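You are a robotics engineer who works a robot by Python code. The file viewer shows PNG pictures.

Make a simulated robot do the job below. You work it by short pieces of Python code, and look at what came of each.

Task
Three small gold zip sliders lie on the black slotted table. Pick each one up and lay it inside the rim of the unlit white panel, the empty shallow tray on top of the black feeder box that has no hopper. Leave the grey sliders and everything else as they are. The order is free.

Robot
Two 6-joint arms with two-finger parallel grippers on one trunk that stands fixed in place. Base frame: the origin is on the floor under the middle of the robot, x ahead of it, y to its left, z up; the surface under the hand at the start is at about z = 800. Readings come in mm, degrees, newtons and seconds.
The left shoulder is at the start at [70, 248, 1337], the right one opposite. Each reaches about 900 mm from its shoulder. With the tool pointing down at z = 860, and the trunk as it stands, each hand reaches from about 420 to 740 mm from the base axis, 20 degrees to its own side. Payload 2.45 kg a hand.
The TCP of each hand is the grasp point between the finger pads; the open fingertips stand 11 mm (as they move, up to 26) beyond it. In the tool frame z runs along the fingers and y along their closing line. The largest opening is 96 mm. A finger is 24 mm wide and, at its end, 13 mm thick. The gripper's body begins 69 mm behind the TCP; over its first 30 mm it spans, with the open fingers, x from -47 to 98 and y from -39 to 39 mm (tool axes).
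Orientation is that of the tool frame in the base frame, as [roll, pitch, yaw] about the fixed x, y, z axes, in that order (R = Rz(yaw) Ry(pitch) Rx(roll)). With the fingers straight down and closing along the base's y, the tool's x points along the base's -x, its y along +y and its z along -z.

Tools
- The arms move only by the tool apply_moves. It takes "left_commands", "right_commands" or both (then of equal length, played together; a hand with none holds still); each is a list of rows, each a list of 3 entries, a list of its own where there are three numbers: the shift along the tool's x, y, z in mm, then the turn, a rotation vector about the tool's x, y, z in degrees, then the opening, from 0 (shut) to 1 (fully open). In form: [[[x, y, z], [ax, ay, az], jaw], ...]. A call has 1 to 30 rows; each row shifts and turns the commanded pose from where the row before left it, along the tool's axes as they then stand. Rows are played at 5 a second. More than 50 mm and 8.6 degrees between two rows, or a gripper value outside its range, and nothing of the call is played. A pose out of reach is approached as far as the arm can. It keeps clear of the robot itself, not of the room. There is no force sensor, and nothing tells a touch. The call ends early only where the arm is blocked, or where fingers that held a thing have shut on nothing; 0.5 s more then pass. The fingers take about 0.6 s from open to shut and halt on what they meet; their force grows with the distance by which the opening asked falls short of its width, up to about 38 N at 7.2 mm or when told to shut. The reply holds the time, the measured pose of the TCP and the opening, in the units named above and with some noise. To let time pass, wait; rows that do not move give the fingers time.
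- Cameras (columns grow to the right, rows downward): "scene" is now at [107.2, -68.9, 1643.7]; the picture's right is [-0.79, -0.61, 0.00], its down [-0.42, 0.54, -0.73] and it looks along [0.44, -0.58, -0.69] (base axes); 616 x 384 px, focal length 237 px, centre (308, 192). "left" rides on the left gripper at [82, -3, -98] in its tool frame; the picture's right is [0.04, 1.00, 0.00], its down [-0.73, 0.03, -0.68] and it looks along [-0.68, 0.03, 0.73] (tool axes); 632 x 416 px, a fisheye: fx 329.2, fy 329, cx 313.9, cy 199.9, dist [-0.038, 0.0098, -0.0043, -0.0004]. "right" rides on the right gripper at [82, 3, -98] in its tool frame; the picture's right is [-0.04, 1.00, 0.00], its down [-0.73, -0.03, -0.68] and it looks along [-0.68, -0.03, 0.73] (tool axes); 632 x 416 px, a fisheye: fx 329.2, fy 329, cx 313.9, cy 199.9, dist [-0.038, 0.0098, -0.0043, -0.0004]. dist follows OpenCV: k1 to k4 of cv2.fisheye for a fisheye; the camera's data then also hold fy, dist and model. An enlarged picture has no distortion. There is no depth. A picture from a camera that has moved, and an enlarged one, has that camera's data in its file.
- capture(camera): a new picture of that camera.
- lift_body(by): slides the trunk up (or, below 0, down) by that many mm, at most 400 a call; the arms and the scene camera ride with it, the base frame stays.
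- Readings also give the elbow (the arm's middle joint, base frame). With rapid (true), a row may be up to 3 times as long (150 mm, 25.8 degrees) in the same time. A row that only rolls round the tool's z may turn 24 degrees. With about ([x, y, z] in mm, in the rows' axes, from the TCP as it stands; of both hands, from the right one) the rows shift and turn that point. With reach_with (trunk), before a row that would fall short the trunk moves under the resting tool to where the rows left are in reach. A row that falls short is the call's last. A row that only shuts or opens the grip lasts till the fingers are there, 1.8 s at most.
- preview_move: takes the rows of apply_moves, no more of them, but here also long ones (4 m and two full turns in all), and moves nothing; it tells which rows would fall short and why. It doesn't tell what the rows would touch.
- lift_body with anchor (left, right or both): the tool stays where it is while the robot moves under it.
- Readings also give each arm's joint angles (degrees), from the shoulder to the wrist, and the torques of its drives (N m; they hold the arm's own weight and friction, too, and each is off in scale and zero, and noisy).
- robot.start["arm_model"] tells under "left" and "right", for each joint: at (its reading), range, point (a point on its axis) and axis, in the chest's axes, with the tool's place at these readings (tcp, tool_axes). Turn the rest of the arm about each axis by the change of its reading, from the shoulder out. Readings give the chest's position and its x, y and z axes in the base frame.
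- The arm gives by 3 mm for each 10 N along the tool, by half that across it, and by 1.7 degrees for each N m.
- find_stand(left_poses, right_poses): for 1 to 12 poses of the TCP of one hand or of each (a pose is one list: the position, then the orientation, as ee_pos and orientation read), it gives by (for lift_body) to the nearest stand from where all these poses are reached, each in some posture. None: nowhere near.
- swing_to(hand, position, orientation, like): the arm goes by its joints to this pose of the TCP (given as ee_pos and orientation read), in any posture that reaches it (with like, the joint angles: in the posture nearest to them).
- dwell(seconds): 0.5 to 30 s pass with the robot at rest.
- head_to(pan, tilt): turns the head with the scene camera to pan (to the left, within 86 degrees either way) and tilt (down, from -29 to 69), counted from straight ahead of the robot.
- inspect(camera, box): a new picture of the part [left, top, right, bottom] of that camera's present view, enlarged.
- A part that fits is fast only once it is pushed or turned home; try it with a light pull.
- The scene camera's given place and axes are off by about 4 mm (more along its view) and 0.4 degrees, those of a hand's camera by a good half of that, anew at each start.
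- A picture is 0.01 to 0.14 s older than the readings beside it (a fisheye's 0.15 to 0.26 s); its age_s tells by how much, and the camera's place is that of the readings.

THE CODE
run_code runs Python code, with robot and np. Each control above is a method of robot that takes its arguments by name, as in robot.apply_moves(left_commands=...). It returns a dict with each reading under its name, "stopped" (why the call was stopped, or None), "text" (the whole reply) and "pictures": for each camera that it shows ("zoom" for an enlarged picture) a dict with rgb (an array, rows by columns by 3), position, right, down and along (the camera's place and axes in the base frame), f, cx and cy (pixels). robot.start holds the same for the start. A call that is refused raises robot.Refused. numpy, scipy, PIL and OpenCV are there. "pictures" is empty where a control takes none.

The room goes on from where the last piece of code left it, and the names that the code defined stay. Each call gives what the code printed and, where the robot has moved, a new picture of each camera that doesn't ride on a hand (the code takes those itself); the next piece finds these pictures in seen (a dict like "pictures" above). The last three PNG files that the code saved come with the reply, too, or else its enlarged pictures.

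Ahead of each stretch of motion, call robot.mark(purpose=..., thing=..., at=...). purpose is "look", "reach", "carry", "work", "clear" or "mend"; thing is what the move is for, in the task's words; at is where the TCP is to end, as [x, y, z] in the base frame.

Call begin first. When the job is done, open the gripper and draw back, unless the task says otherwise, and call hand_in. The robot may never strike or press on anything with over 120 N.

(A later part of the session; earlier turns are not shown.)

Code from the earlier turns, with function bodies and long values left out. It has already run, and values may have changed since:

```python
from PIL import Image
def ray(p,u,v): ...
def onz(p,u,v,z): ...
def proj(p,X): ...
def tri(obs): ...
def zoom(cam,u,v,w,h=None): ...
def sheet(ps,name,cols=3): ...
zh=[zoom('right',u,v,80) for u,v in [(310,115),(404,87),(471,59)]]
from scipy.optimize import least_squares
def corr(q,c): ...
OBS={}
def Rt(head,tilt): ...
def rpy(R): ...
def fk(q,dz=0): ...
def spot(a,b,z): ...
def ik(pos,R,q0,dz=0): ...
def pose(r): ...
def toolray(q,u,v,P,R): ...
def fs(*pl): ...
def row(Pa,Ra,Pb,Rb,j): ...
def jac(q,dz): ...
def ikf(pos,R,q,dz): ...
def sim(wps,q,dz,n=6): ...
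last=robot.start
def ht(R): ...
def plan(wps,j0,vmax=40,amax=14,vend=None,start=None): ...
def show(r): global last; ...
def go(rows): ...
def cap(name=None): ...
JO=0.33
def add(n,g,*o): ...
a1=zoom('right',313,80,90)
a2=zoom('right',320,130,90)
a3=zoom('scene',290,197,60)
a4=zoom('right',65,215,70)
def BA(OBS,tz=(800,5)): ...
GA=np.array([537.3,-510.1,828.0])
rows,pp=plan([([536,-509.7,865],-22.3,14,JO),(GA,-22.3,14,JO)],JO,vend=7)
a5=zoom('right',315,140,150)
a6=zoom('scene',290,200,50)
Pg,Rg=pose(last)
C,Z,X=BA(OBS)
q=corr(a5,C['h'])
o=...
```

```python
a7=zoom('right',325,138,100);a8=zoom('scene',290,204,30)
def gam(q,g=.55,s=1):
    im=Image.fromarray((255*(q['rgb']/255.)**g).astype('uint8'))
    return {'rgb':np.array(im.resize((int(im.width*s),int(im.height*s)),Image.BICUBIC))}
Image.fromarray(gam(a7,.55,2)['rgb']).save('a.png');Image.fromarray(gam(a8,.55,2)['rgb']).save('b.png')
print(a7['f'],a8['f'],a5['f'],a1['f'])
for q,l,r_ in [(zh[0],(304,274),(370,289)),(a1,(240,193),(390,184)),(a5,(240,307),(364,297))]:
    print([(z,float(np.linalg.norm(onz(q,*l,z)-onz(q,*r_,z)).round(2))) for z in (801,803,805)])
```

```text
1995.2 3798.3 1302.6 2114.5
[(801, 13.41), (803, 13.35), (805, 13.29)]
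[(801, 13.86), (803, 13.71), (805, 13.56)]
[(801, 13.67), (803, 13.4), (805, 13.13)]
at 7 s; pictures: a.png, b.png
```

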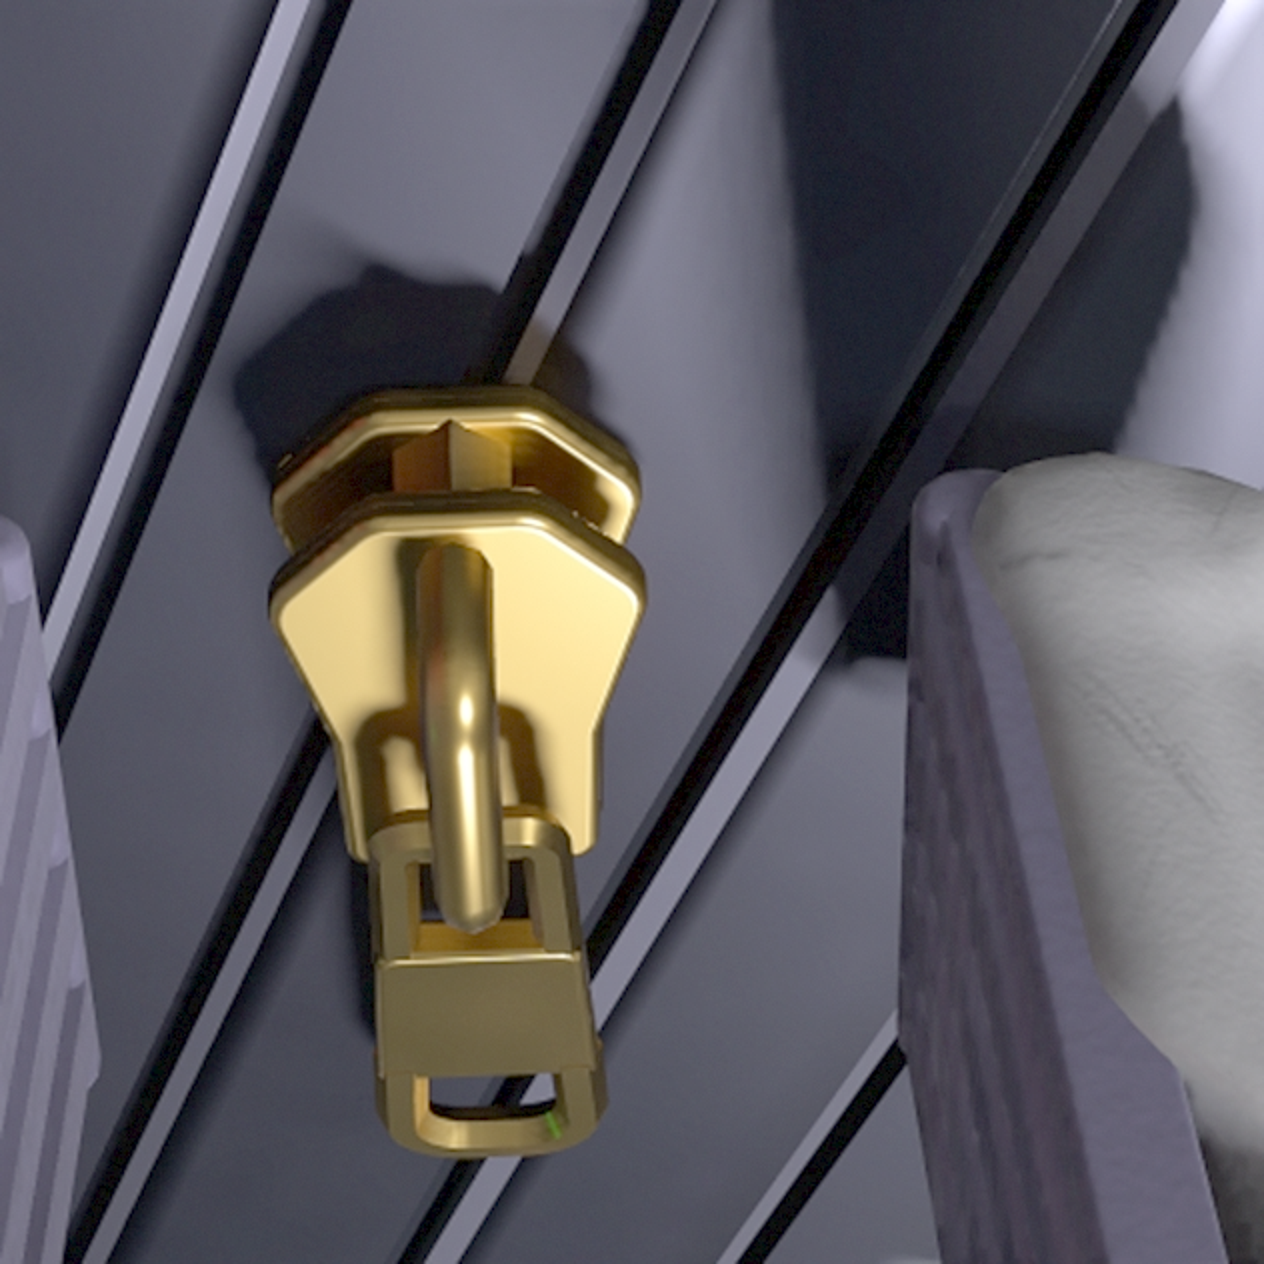

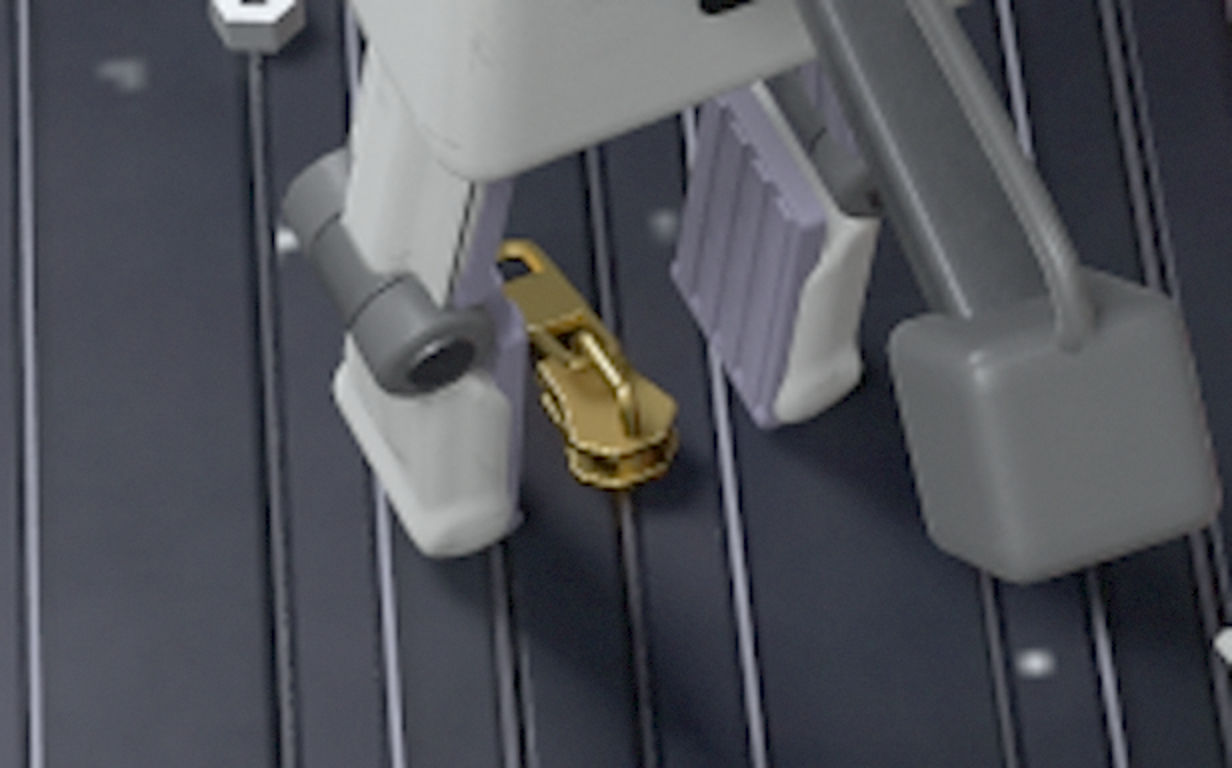

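```python
qh=corr(a7,C['h']);qs=corr(a8,C['s'])
for nm,a,b in [('fL',(917,505),(520,520)),('fR',(25,540),(760,422)),('fRfar',(100,1070),(672,272)),('shL',(272,612),(677,403)),('shR',(645,596),(570,436))]:
    print(nm,*tri([(qh,a[0]/2,a[1]/2),(qs,b[0]/2,b[1]/2)]))
o,d=toolray(qh,450,522,Pg,Rg);F=Pg+Rg@(o+d*(-12-o[0])/d[0]);print(F)
for zt in (795,796,797,798,799,800):
    B=onz(qh,275/2,478/2,zt);o,d=ray(qh,136,306);t=((B-o)[:2]@d[:2])/(d[:2]@d[:2]);T=o+t*d
    S=onz(qh,118,385/2,zt);SF=onz(qh,845/2,330,zt)
    print(zt,'h',round(T[2]-zt,1),'light',((T-S)/(T[2]-zt)).round(2).tolist(),'finger light',((F-SF)/(F[2]-zt)).round(2).tolist())
```

```text
fL [ 538.6 -493.1  801.4] [np.float64(0.5262474664937202), np.float64(0.5262474664936139)]
fR [ 525.4 -520.9  803.3] [np.float64(0.3098873452387956), np.float64(0.30988734523867023)]
fRfar [ 545.4 -528.8  809.5] [np.float64(0.36517170703065266), np.float64(0.36517170703077834)]
shL [ 534.6 -516.6  802.1] [np.float64(1.0158357991575604), np.float64(1.0158357991577762)]
shR [ 540.7 -504.7  801.7] [np.float64(1.4894822883227847), np.float64(1.4894822883230534)]
[ 559.8 -502.   807.6]
795 h 6.7 light [0.68, -0.12, 1.0] finger light [0.63, -0.13, 1.0]
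796 h 6.7 light [0.68, -0.12, 1.0] finger light [0.78, -0.16, 1.0]
797 h 6.6 light [0.68, -0.12, 1.0] finger light [0.94, -0.21, 1.0]
798 h 6.5 light [0.68, -0.12, 1.0] finger light [1.15, -0.26, 1.0]
799 h 6.5 light [0.68, -0.12, 1.0] finger light [1.4, -0.33, 1.0]
800 h 6.4 light [0.68, -0.12, 1.0] finger light [1.72, -0.41, 1.0]
at 7 s; pictures: none, as the robot has not moved
```

```python
Pg,Rg=pose(last)
robot.mark(purpose='reach',thing='first gold zip slider',at=(Pg+[0,0,-3.5]).tolist())
go([row(Pg,Rg,Pg+[0,0,-3.5],Rg,JO),[[0,0,0],[0,0,0],0.0]])
a9=zoom('right',315,138,110);a10=zoom('scene',290,204,36)
sheet([gam(a9),gam(a10)],'a.png',2)
```

```text
t 8.2 stopped None P [ 537.6 -509.8  828.4] ht [-22.   14.1] yz 0.1 w 14.1 q [126.8, 42.6, 0.0, 98.8, -75.0, -20.3, 54.4] tq [10.99, -9.39, -1.18, -0.62, -0.07, 0.26, -0.02] chest [2.6, -0.5, 1145.9]
632 632
at 8 s; pictures: scene, a.png
```

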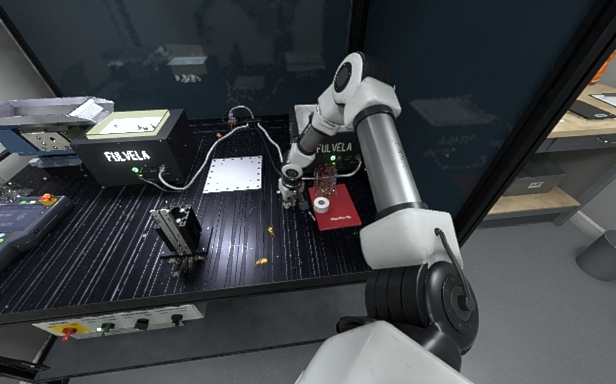

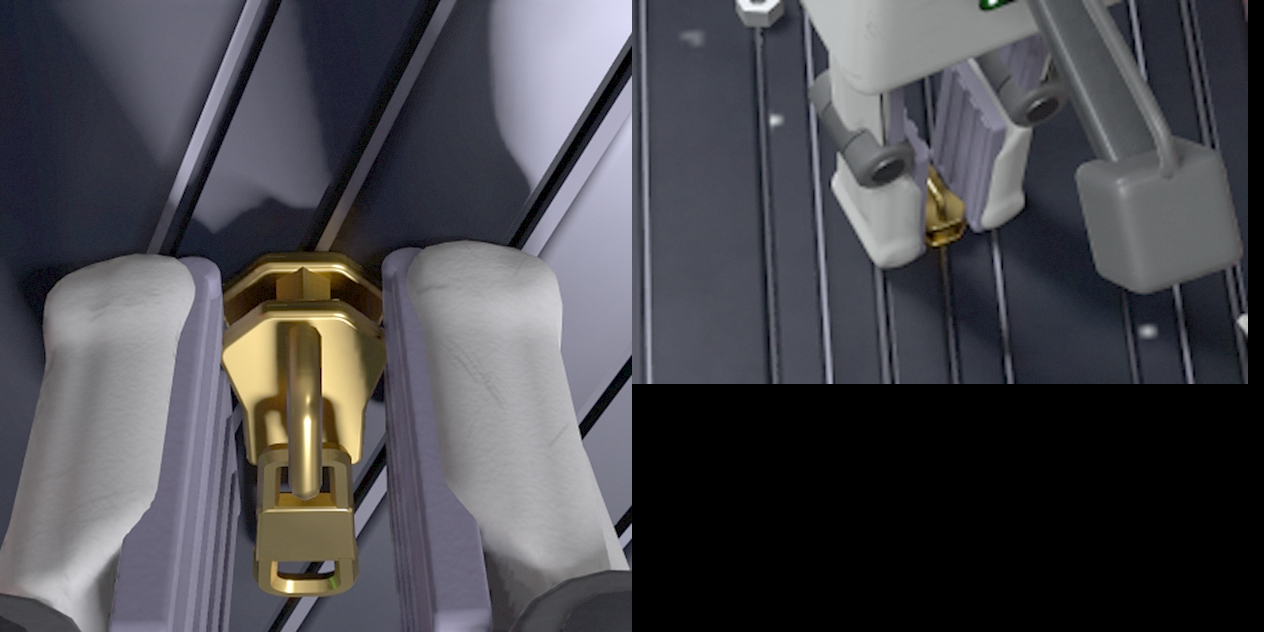

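```python
C,Z,X=BA(OBS,tz=(800,.4))
NR=X['nr'].copy();U=X['nl']-X['nr'];U/=np.linalg.norm(U);N=np.array([U[1],-U[0],0]);print(NR,U)
TA=spot(85,55,Z['floor']+29.5);print(TA)
rows,pp=plan([([538,-513,890],-23,14,0),([552,-590,1020],-31,18,0),([562,-730,1064],-42,24,0),(spot(85,42,1052),-49,28,0),(spot(85,55,1028),-49,28,0)],0,vmax=45,amax=12,vend=8)
print(pp);t=robot.preview_move(right_commands=rows)['text'];print(t)
if t.startswith('every row'):
    robot.mark(purpose='carry',thing='first gold zip slider',at=TA.tolist())
    go(rows);h4=cap('h4.png')
```

```text
cost 36.77295256353733 233 {'s': [-0.49, 0.51, 1.68, -0.09, -0.26, -0.29], 'h': [0.91, 0.47, -1.95, -0.11, -0.02, 0.14]}
{'body': (805.2, 1.1), 'book': (807.9, 3.3), 'floor': (980.3, 2.2), 'fx': (817.2, 1.6), 'led': (841.9, 1.2), 'nut': (804.4, 1.2), 'rim': (1004.1, 1.5), 'screw': (982.9, 1.7), 'sh': (805.6, 1.0), 'tabend': (804.0, 0.8), 'tabhole': (804.9, 1.0), 'table': (799.8, 0.4)}
[ 461.9 -872.7 1004.1] [0.7 0.7 0. ]
[ 560.6 -850.3 1009.8]
[[ 537.6 -509.8  834.4  -22.    14.1    0. ]
 [ 537.7 -510.4  852.2  -22.2   14.     0. ]
 [ 537.9 -512.3  882.   -22.8   14.     0. ]
 [ 539.5 -520.5  922.7  -24.1   14.3    0. ]
 [ 543.5 -539.7  962.9  -26.2   15.3    0. ]
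 [ 548.5 -566.   998.6  -28.7   16.8    0. ]
 [ 553.2 -600.4 1026.4  -31.9   18.5    0. ]
 [ 557.3 -640.7 1045.3  -35.3   20.3    0. ]
 [ 560.5 -683.4 1058.2  -38.6   22.1    0. ]
 [ 562.  -727.6 1064.   -41.8   23.9    0. ]
 [ 559.2 -771.2 1062.8  -44.9   25.7    0. ]
 [ 554.9 -806.6 1059.7  -47.4   27.1    0. ]
 [ 551.7 -833.8 1054.8  -48.8   27.9    0. ]
 [ 554.7 -846.7 1042.3  -49.    28.     0. ]
 [ 559.1 -849.5 1031.6  -49.    28.     0. ]
 [ 560.6 -850.3 1028.   -49.    28.     0. ]]
every row is in reach
t 12.6 stopped None P [ 556.7 -851.  1023.5] ht [-49.3  28. ] yz -0.09 w 14.1 q [122.8, 53.7, 0.0, 32.9, -29.8, -51.2, 7.4] tq [14.94, -16.52, -1.2, -4.46, 0.0, 0.71, -0.02] chest [5.8, -2.7, 1146.9]
at 13 s; pictures: scene, h4.png
```

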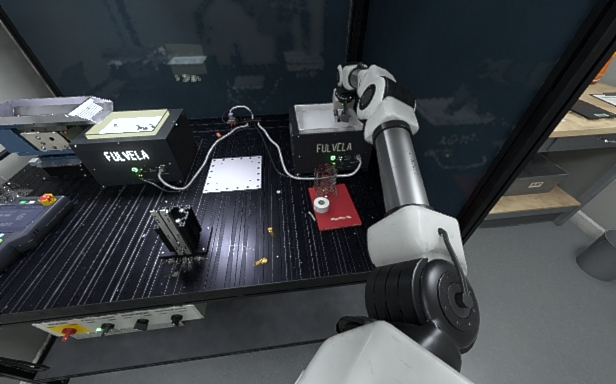

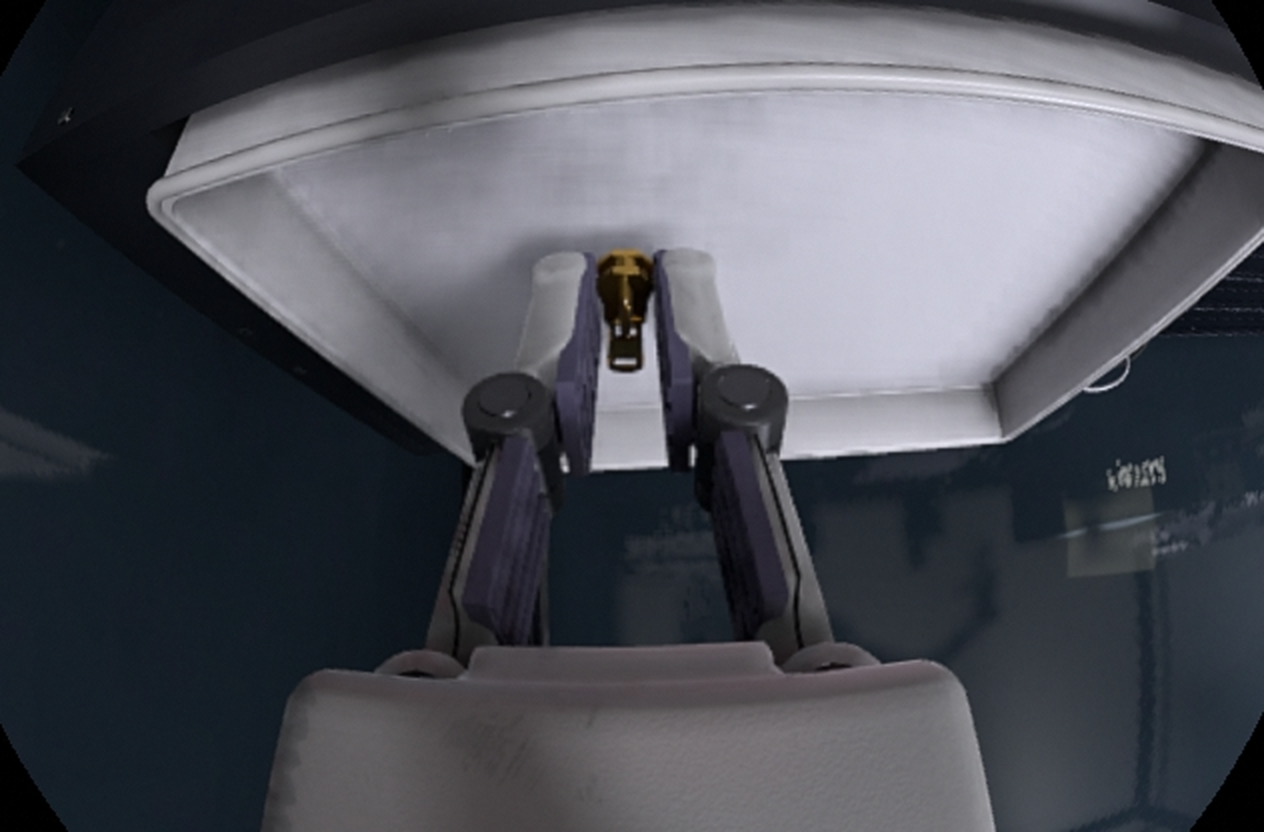

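```python
c1=zoom('right',510,185,120);c2=zoom('right',125,110,130);c3=zoom('right',313,140,120);c4=zoom('scene',335,118,70)
sheet([c1,c2,c3,c4],'a.png',2)
q=corr(h4,C['h'])
for n,uv in [('nr',(148,203)),('fl',(1008,441)),('flf',(992,384))]:
    print(n,proj(q,X[n])*2,uv)
```

```text
632 632
nr [153.1 202.1] (148, 203)
fl [1013.6  438.7] (1008, 441)
flf [998.1 384.2] (992, 384)
at 13 s; pictures: a.png
```

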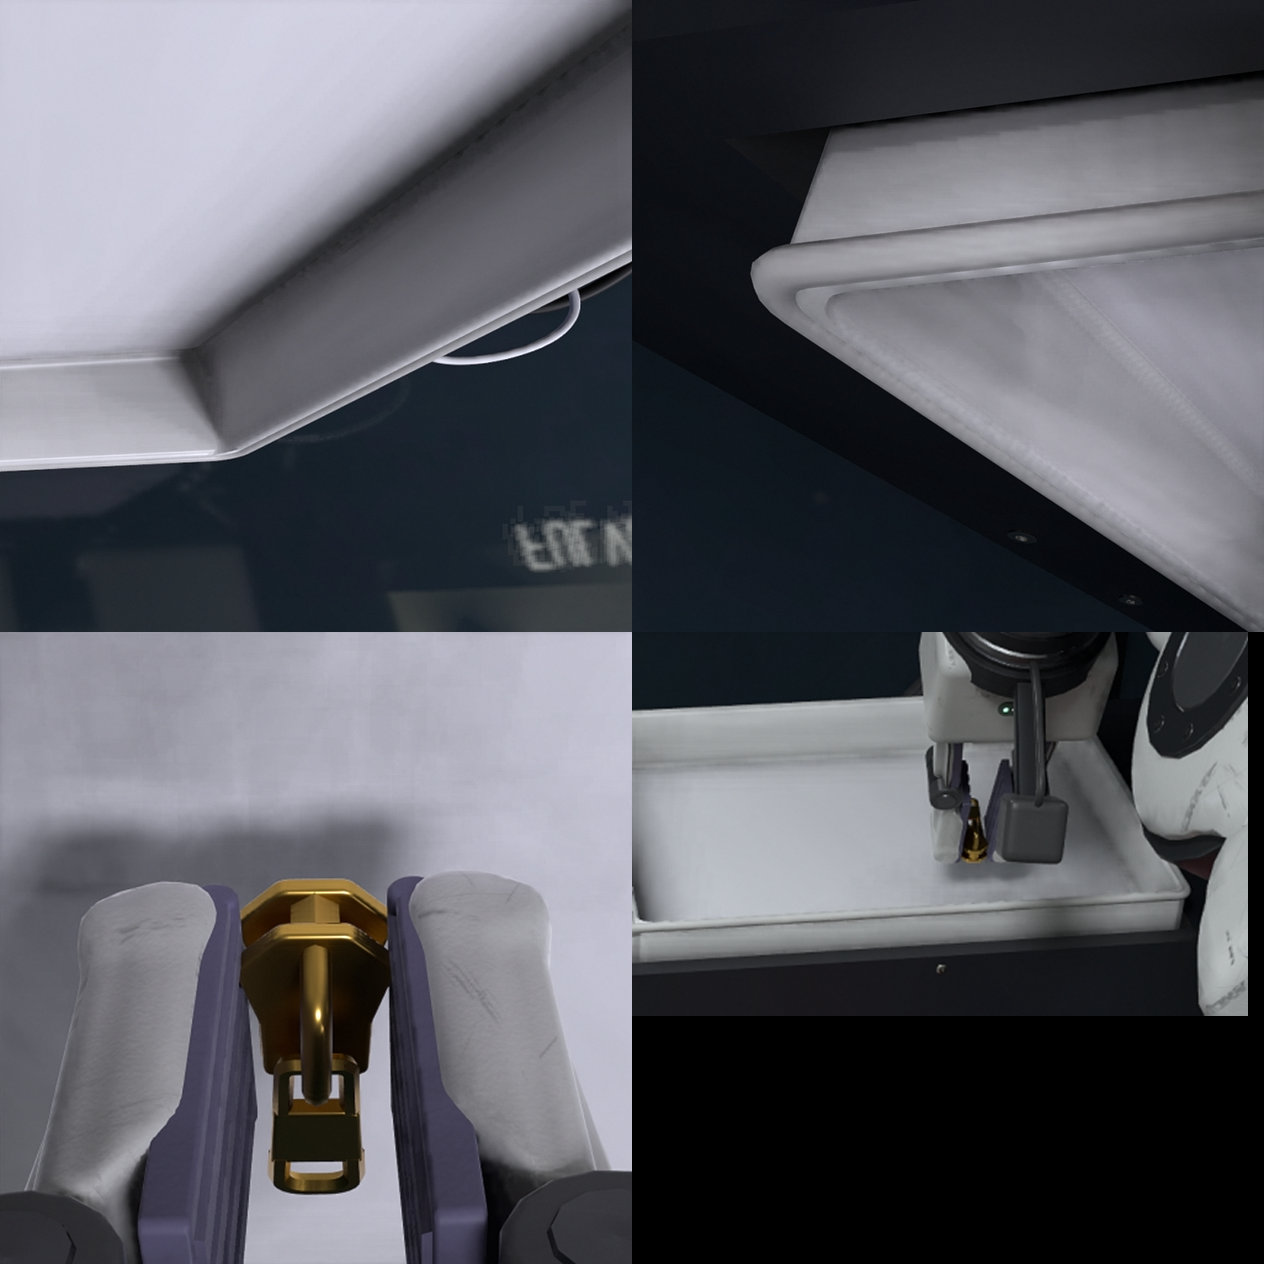

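```python
add('flf','floor',('h',c1,188,351));add('fl','rim',('h',c1,237,456));add('nr','rim',('h',c2,756-632,283),('s',c4,1188-632,892-632))
add('scm','screw',('s',c4,941-632,968-632))
C,Z,X=BA(OBS,tz=(800,.4))
for n in ['nr','nl','fl','fr','frf','flf']: print(n,X[n],round((X[n]-NR)@U,1),round((X[n]-NR)@N,1))
for z in (977,980,983,986,989):
    print(z,[np.array([(v-NR)@U,(v-NR)@N]) for v in [onz(corr(c1,C['h']),630,22,z),onz(corr(c1,C['h']),188,351,z),onz(corr(c1,C['h']),2,365,z),onz(corr(c2,C['h']),412,277,z),onz(corr(c2,C['h']),630,485,z)]])
```

```text
cost 40.656264064539826 255 {'s': [-0.64, 1.43, 0.22, -0.07, -0.24, -0.16], 'h': [1.24, 0.35, -2.56, -0.12, -0.03, 0.23]}
{'body': (805.2, 1.1), 'book': (807.7, 3.3), 'floor': (977.9, 1.1), 'fx': (817.4, 1.6), 'led': (841.8, 1.0), 'nut': (804.4, 1.1), 'rim': (1004.0, 1.0), 'screw': (982.8, 1.5), 'sh': (805.5, 0.9), 'tabend': (804.0, 0.8), 'tabhole': (804.9, 1.0), 'table': (799.8, 0.4)}
nr [ 460.7 -872.  1004. ] -0.3 -1.4
nl [ 636.4 -693.8 1004. ] 249.9 -0.0
fl [ 793.8 -849.8 1004. ] 248.3 221.5
fr [  617.4 -1028.4  1004. ] -2.8 220.1
frf [  614.1 -1014.7   977.9] 4.7 208.1
flf [ 781.1 -851.2  977.9] 238.4 213.4
977 [array([241.7,  81.3]), array([239.2, 216. ]), array([192.9, 218. ]), array([ 2.6, 28.9]), array([ 3.2, 91.1])]
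980 [array([237.3,  76.7]), array([234.8, 207.1]), array([190. , 209.1]), array([ 5.6, 25.9]), array([ 6.2, 86.1])]
983 [array([232.8,  72.1]), array([230.4, 198.3]), array([187. , 200.3]), array([ 8.6, 23. ]), array([ 9.2, 81.2])]
986 [array([228.3,  67.5]), array([226. , 189.5]), array([184. , 191.4]), array([11.6, 20. ]), array([12.1, 76.3])]
989 [array([223.8,  62.9]), array([221.6, 180.7]), array([181.1, 182.5]), array([14.6, 17. ]), array([15.1, 71.4])]
at 13 s; pictures: none, as the robot has not moved
```

```python
P,R=pose(last)
robot.mark(purpose='carry',thing='first gold zip slider',at=(P+[0,0,-14.5]).tolist())
go([row(P,R,P+[0,0,d],R,0) for d in (-7,-5,-2.5)])
c5=zoom('right',313,140,120);c6=zoom('scene',339,122,36)
sheet([c5,c6],'a.png',2)
```

```text
t 13.5 stopped None P [ 558.1 -851.4 1009.6] ht [-49.3  28. ] yz -0.09 w 14.1 q [121.2, 53.8, 0.0, 33.3, -28.8, -49.6, 7.3] tq [14.91, -17.06, -1.17, -4.54, -0.01, 0.72, -0.03] chest [5.8, -2.8, 1146.9]
632 632
at 14 s; pictures: scene, a.png
```

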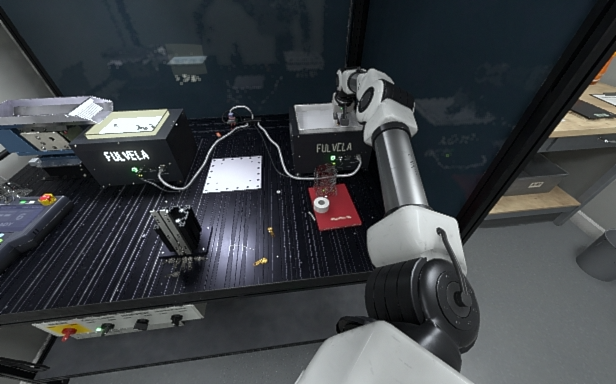

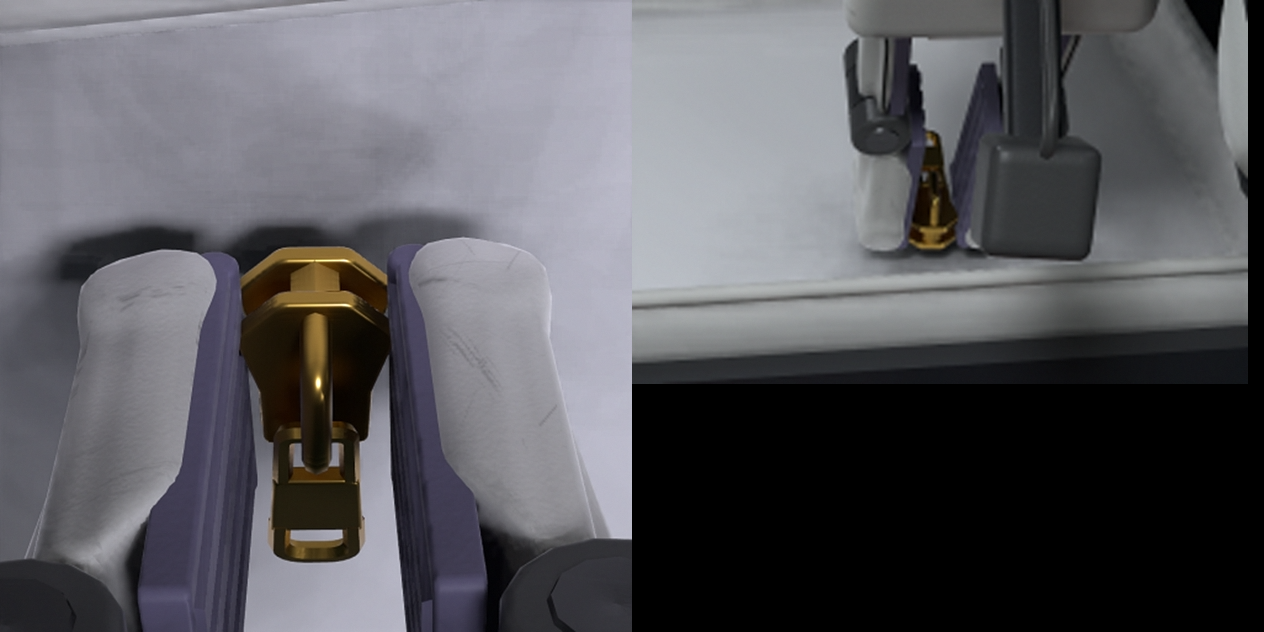

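```python
P,R=pose(last)
robot.mark(purpose='clear',thing='first gold zip slider',at=spot(85,45,1045).tolist())
go([row(P,R,P+[0,0,-1.7],R,0),[[0,0,0],[0,0,0],JO]])
c7=zoom('right',313,140,150)
GB=np.array([515.5,-384.6,828.3])
rows,pp=plan([(spot(84,46,1044),-49,28,JO),([552,-745,1064],-43,24.5,JO),([537,-570,1020],-33,18,JO),([518,-405,905],-26,14,JO),(GB+[0,0,38],-25.5,14,JO)],JO,vmax=45,amax=12,vend=10)
print(len(rows));t=robot.preview_move(right_commands=rows)['text'];print(t)
if t.startswith('every row') and last['right_grip_width']>25:
    robot.mark(purpose='reach',thing='second gold zip slider',at=GB.tolist())
    go(rows)
    h5=cap();uv=proj(h5,[508,-381,805]);d1=zoom('right',*uv,130);d2=zoom('scene',330,118,80)
    sheet([c7,d2,d1],'a.png',2)
```

```text
t 14.4 stopped None P [ 558.5 -851.8 1007.3] ht [-49.3  27.9] yz -0.09 w 31.7 q [121.0, 53.9, 0.0, 33.3, -28.6, -49.6, 7.2] tq [14.59, -17.08, -1.11, -4.55, -0.05, 0.6, -0.05] chest [5.7, -2.7, 1146.9]
17
every row is in reach
t 19.1 stopped None P [ 515.1 -385.7  868. ] ht [-25.6  14.2] yz 0.39 w 31.7 q [132.6, 25.9, 0.0, 116.3, -95.9, -17.8, 97.6] tq [16.29, -7.34, -1.32, -1.28, -0.1, 0.05, -0.04] chest [4.8, -0.6, 1147.3]
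632 632
at 19 s; pictures: scene, a.png
```

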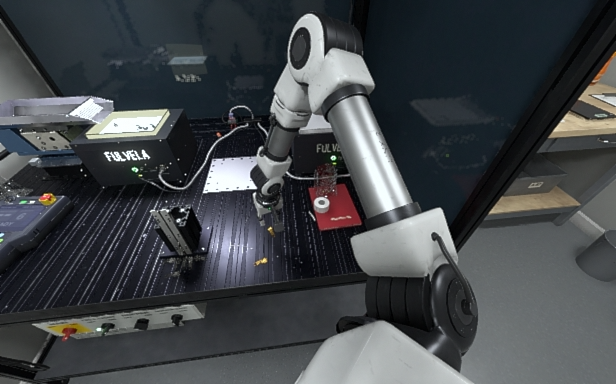

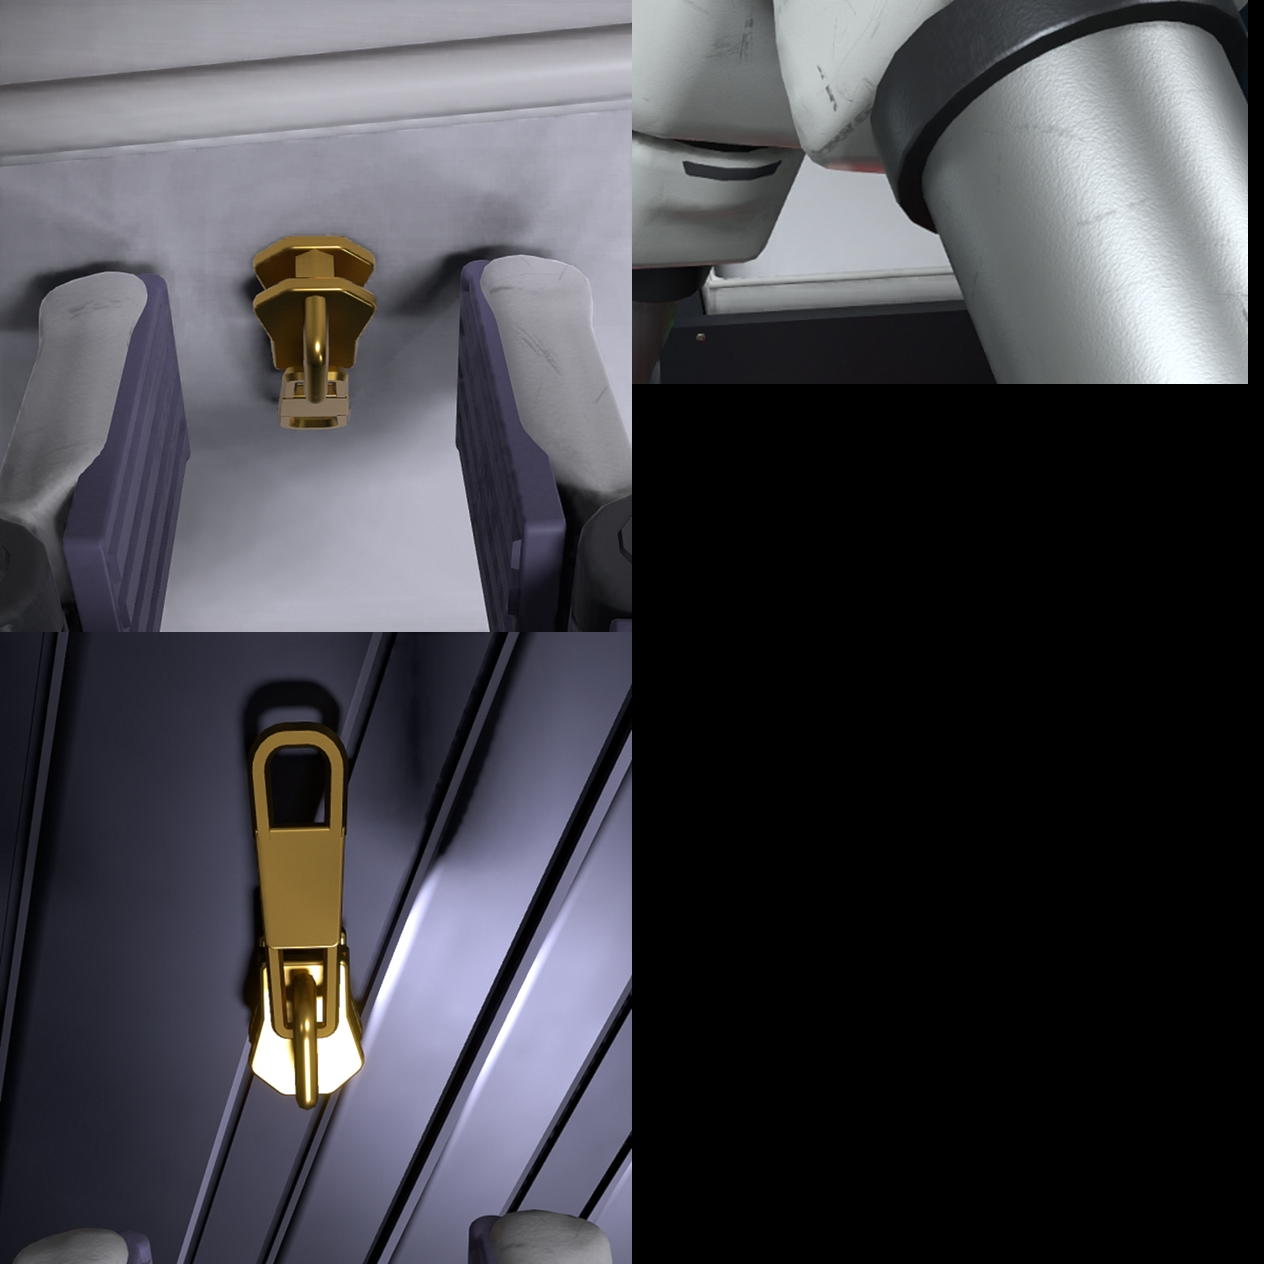

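```python
def target(q,l,r_,tab):
    a=onz(q,*l,805.6);b=onz(q,*r_,805.6);m=(a+b)/2;t=onz(q,*tab,804.5)
    f=m-t;f[2]=0;f/=np.linalg.norm(f);h=np.degrees(np.arctan2(f[1],f[0]))
    print('width',np.linalg.norm(a-b).round(1),'mid',m,'len',np.linalg.norm(m-t).round(1),'head',h.round(1))
    g=m-f*2.0;g[2]=828.2;return g,h
GB,hB=target(d1,(251,436),(365,430),(299,100));print(GB)
assert np.linalg.norm(GB[:2]-[515.5,-384.6])<5
robot.mark(purpose='reach',thing='second gold zip slider',at=GB.tolist())
rows,pp=plan([(GB,hB,14,JO)],JO,vend=7)
go(rows)
d3=zoom('right',315,130,150)
P,R=pose(last);print(P-GB)
if np.linalg.norm(P-GB)<2 and P[2]<829:
    go([[[0,0,0],[0,0,0],0.0]])
d4=zoom('right',315,130,150)
sheet([gam(d3),gam(d4)],'a.png',2)
```

```text
width 13.2 mid [ 518.4 -387.3  805.6] len 36.9 head -26.7
[ 516.6 -386.4  828.2]
t 20.4 stopped None P [ 518.3 -385.3  827. ] ht [-26.7  14.1] yz -0.39 w 31.2 q [126.0, 23.8, 0.0, 113.9, -108.0, -16.1, 112.0] tq [15.16, -5.71, -1.22, -0.35, -0.09, 0.17, -0.03] chest [4.6, -0.2, 1147.4]
[ 1.7  1.1 -1.2]
632 632
at 20 s; pictures: scene, a.png
```

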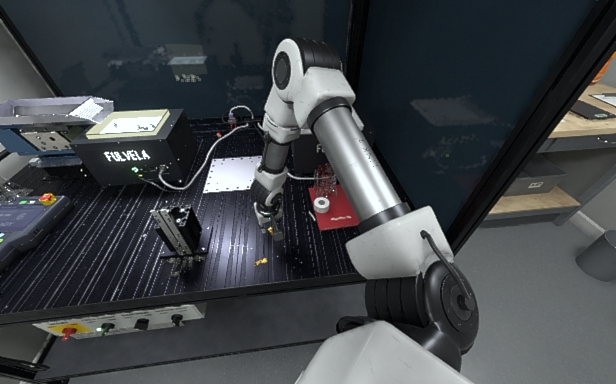

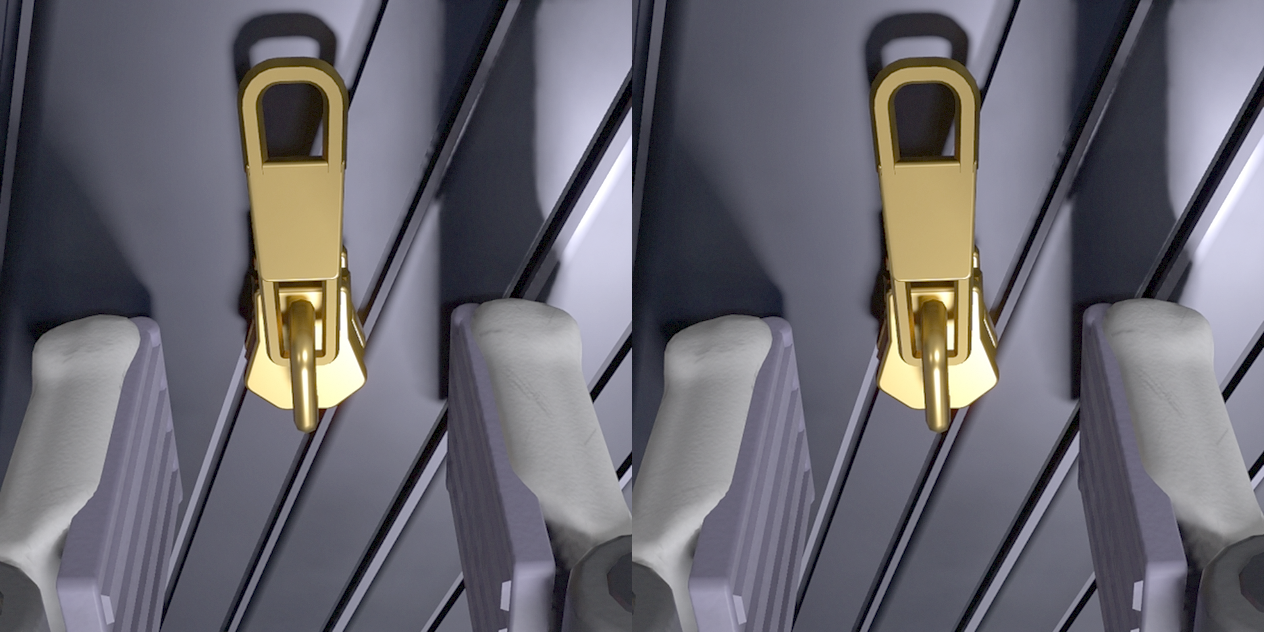

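```python
Pc,Rc=pose(last)
go([[[0,0,0],[0,0,0],0.0]])
d4=zoom('right',315,130,150)
assert 10<last['right_grip_width']<16
TB=spot(138,59,1010)
rows,pp=plan([([519,-390,885],-27,14,0),([548,-520,1015],-33,18,0),([578,-700,1064],-42,24,0),(spot(138,40,1060),-46,27.5,0),(spot(138,58,1038),-46,28,0),(spot(138,59,1013),-46,28,0)],0,vmax=45,amax=12,vend=6,start=(Pc,Rt(*ht(Rc))))
print(len(rows));t=robot.preview_move(right_commands=rows)['text'];print(t)
if t.startswith('every row'):
    robot.mark(purpose='carry',thing='second gold zip slider',at=TB.tolist())
    go(rows);d5=zoom('right',290,130,260)
    print(pose(last)[0]-TB)
    sheet([gam(d4),d5],'a.png',2)
```

```text
t 21.0 stopped None P [ 516.6 -383.4  826.9] ht [-26.6  14.1] yz -0.1 w 14.0 q [126.0, 23.9, 0.0, 114.0, -108.4, -15.9, 112.4] tq [14.77, -6.63, -1.09, -0.68, 0.01, -0.21, -0.06] chest [5.9, 1.3, 1145.7]
19
every row is in reach
t 23.1 stopped stopped in row 7 (right hand): the held thing left the tool; the commanded pose is now the measured one P [ 535.9 -461.9  979.5] ht [-30.3  16. ] yz -0.19 w 0.3 q [148.9, 37.2, 0.0, 109.0, -68.2, -35.2, 62.6] tq [13.73, -14.98, -1.15, -2.62, -0.19, 0.34, -0.02] chest [5.6, -1.8, 1146.1]
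[-64.6 353.3 -30.5]
632 632
at 23 s; pictures: scene, a.png
```

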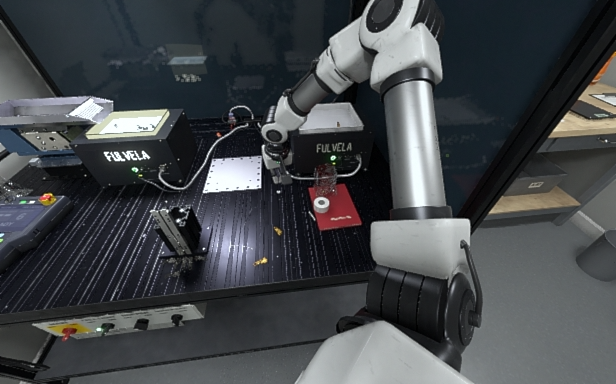

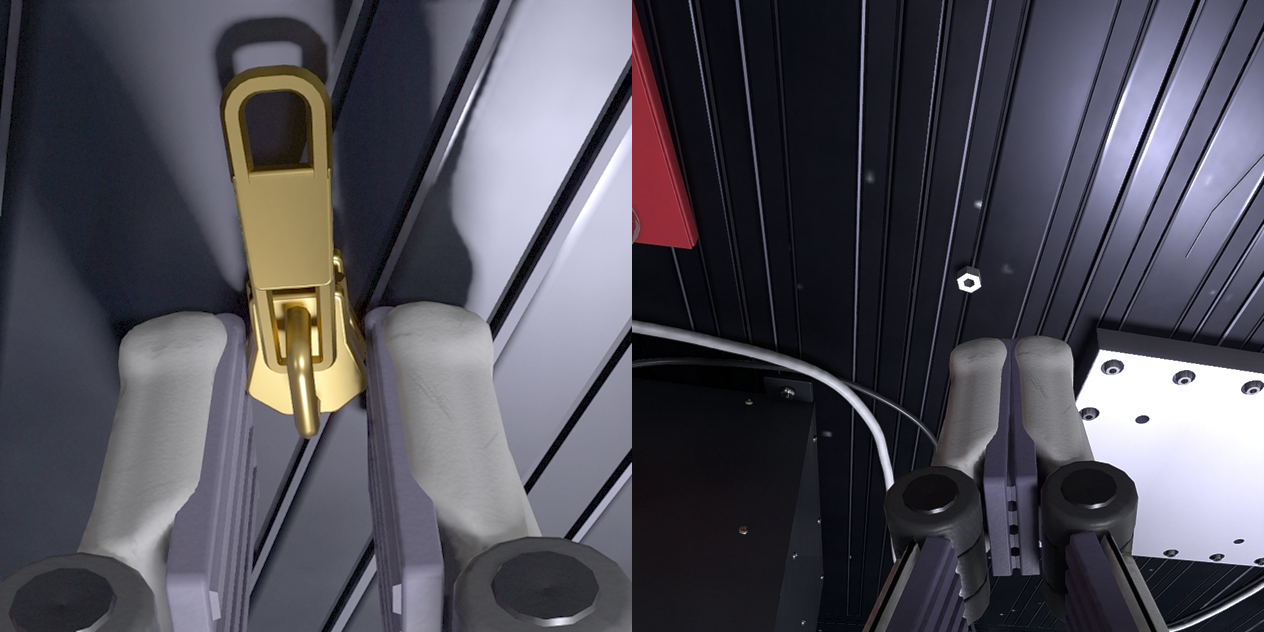

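```python
print(last['text'])
e1=zoom('scene',278,231,40);e2=zoom('scene',330,118,70);h6=cap();e3=zoom('scene',270,230,140)
sheet([gam(e1),e2,h6,gam(e3)],'a.png',2)
```

```text
time_s: 23.1
left_ee_pos: [680.4, 247.3, 945.0]
left_orientation: [179.9, -0.1, -179.9]
left_grip_width: 95.9
left_joint angles: [121.3, 0.0, 0.0, 68.1, -0.1, -53.0, 0.1]
left_joint torques: [15.73, -0.62, 0.94, -7.7, -0.57, -0.18, -0.2]
left_elbow: [408.8, 245.6, 1315.1]
right_ee_pos: [535.9, -461.9, 979.5]
right_orientation: [-179.8, 16.0, 149.8]
right_grip_width: 0.3
right_joint angles: [148.9, 37.2, 0.0, 109.0, -68.2, -35.2, 62.6]
right_joint torques: [13.73, -14.98, -1.15, -2.62, -0.19, 0.34, -0.02]
right_elbow: [252.5, -475.6, 1386.5]
right joints allow a turn about the tool's z of: [110.0, -230.0]
trunk travel left (down, up): [-631.0, 209.0]
chest position: [5.6, -1.8, 1146.1]
chest axes: [[1.0, -0.0001, -0.0041], [0.0001, 1.0, 0.0013], [0.0041, -0.0013, 1.0]]
head pan, tilt: [-52.3, 43.0]
stopped in row 7 (right hand): the held thing left the tool; the commanded pose is now the measured one
632 416
at 23 s; pictures: a.png
```

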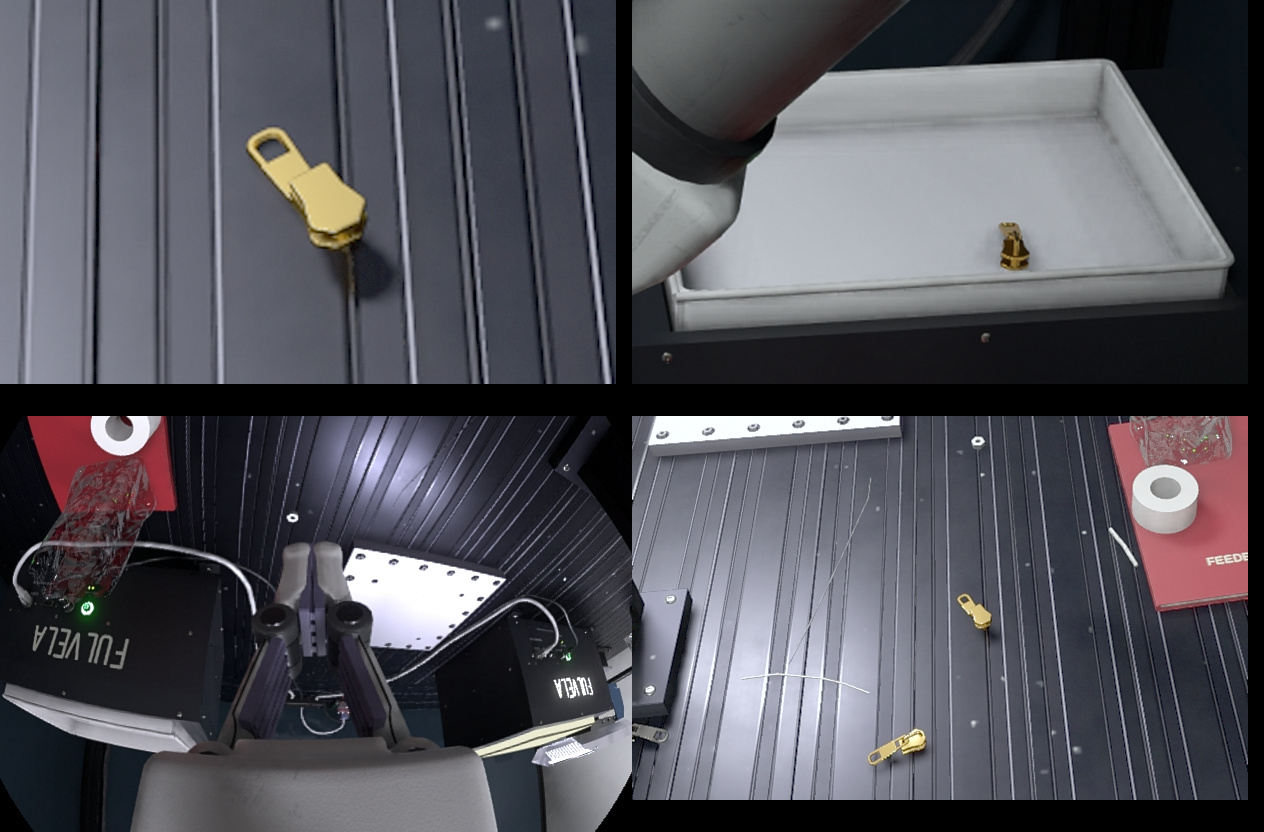

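```python
q=corr(e1,C['s'])
s1=onz(q,311,222,810);s2=onz(q,366,200,810);tb=onz(q,260,129,801);m=(s1+s2)/2;print(s1,s2,tb)
hB=np.degrees(np.arctan2(*(tb-m)[[1,0]]));print(m,hB,np.linalg.norm(tb-m))
GB=np.r_[m[:2],829]
rows,pp=plan([(GB+[5,-8,85],hB-2,12.5,JO),(GB+[0,0,40],hB,12,JO)],0.05,vmax=45,amax=12,vend=10)
t=robot.preview_move(right_commands=rows)['text'];print(t)
if t.startswith('every row'):
    robot.mark(purpose='mend',thing='second gold zip slider',at=GB.tolist())
    go(rows)
    h7=cap();uv=proj(h7,(m*2+tb)/3);e4=zoom('right',*uv,100);e5=zoom('scene',278,228,40)
    sheet([gam(e4),gam(e5)],'a.png',2)
```

```text
[ 481.3 -386.3  810. ] [ 475.9 -398.   810. ] [ 513.2 -402.5  801. ]
[ 478.6 -392.2  810. ] -16.70708729262669 37.24988693289344
every row is in reach
t 25.2 stopped None P [ 476.8 -392.4  869.1] ht [-16.5  12.1] yz -0.1 w 31.9 q [136.0, 33.2, 0.0, 122.0, -100.8, -21.5, 88.7] tq [14.29, -9.48, -1.13, -0.63, -0.16, 0.17, 0.0] chest [5.7, -1.4, 1146.1]
632 632
at 25 s; pictures: scene, a.png
```

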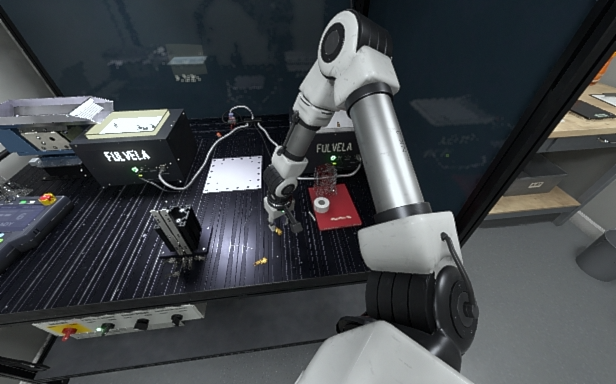

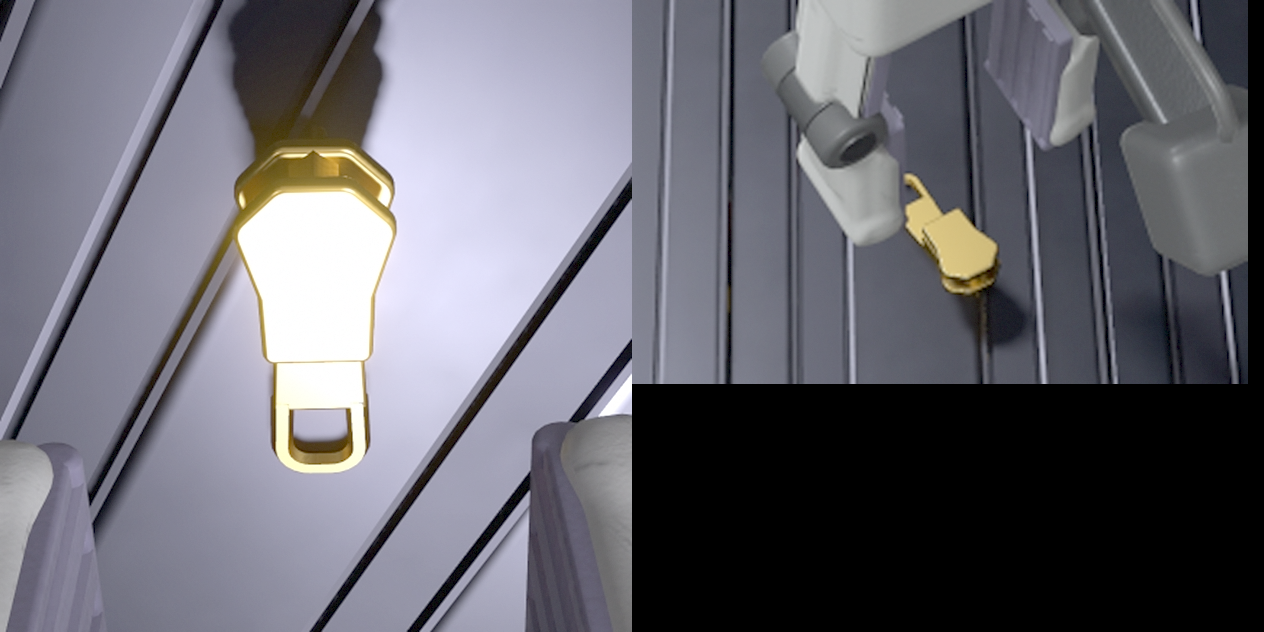

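```python
for z in (808,810,812): 
    a=onz(e4,235,232,z);b=onz(e4,397,223,z);print(z,(a+b)/2,np.linalg.norm(a-b).round(2))
m=(onz(e4,235,232,810)+onz(e4,397,223,810))/2;tb=onz(e4,321,472,801.5)
f=tb-m;f[2]=0;f/=np.linalg.norm(f);hB=np.degrees(np.arctan2(f[1],f[0]));print(hB,np.linalg.norm(tb-m))
GB=m+f*0.0;GB[2]=828.8
robot.mark(purpose='mend',thing='second gold zip slider',at=GB.tolist())
rows,pp=plan([(GB,hB,12,JO)],JO,vend=7)
go(rows)
e6=zoom('right',315,140,150)
Pc,Rc=pose(last);print(Pc-GB)
if np.linalg.norm(Pc-GB)<3 and Pc[2]<829.5:
    go([[[0,0,0],[0,0,0],0.0]])
e7=zoom('right',315,140,150)
sheet([gam(e6,.7),gam(e7,.7)],'a.png',2)
```

```text
808 [ 479.5 -392.2  808. ] 13.65
810 [ 478.1 -391.8  810. ] 13.46
812 [ 476.7 -391.3  812. ] 13.26
-17.92272891231141 36.0950444728637
t 26.5 stopped None P [ 479.3 -392.   828.2] ht [-18.   11.7] yz -0.0 w 31.9 q [128.8, 31.2, 0.0, 119.6, -113.3, -18.7, 103.2] tq [15.58, -9.05, -1.14, 0.14, -0.13, 0.07, 0.01] chest [5.9, -1.3, 1146.1]
[ 1.2 -0.2 -0.6]
t 27.3 stopped None P [ 478.9 -391.7  828.2] ht [-17.8  12. ] yz 0.29 w 14.3 q [128.9, 31.6, 0.0, 119.6, -114.0, -18.5, 103.7] tq [16.08, -8.17, -1.25, -0.31, -0.12, 0.05, 0.03] chest [4.7, -0.4, 1146.4]
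632 632
at 27 s; pictures: scene, a.png
```

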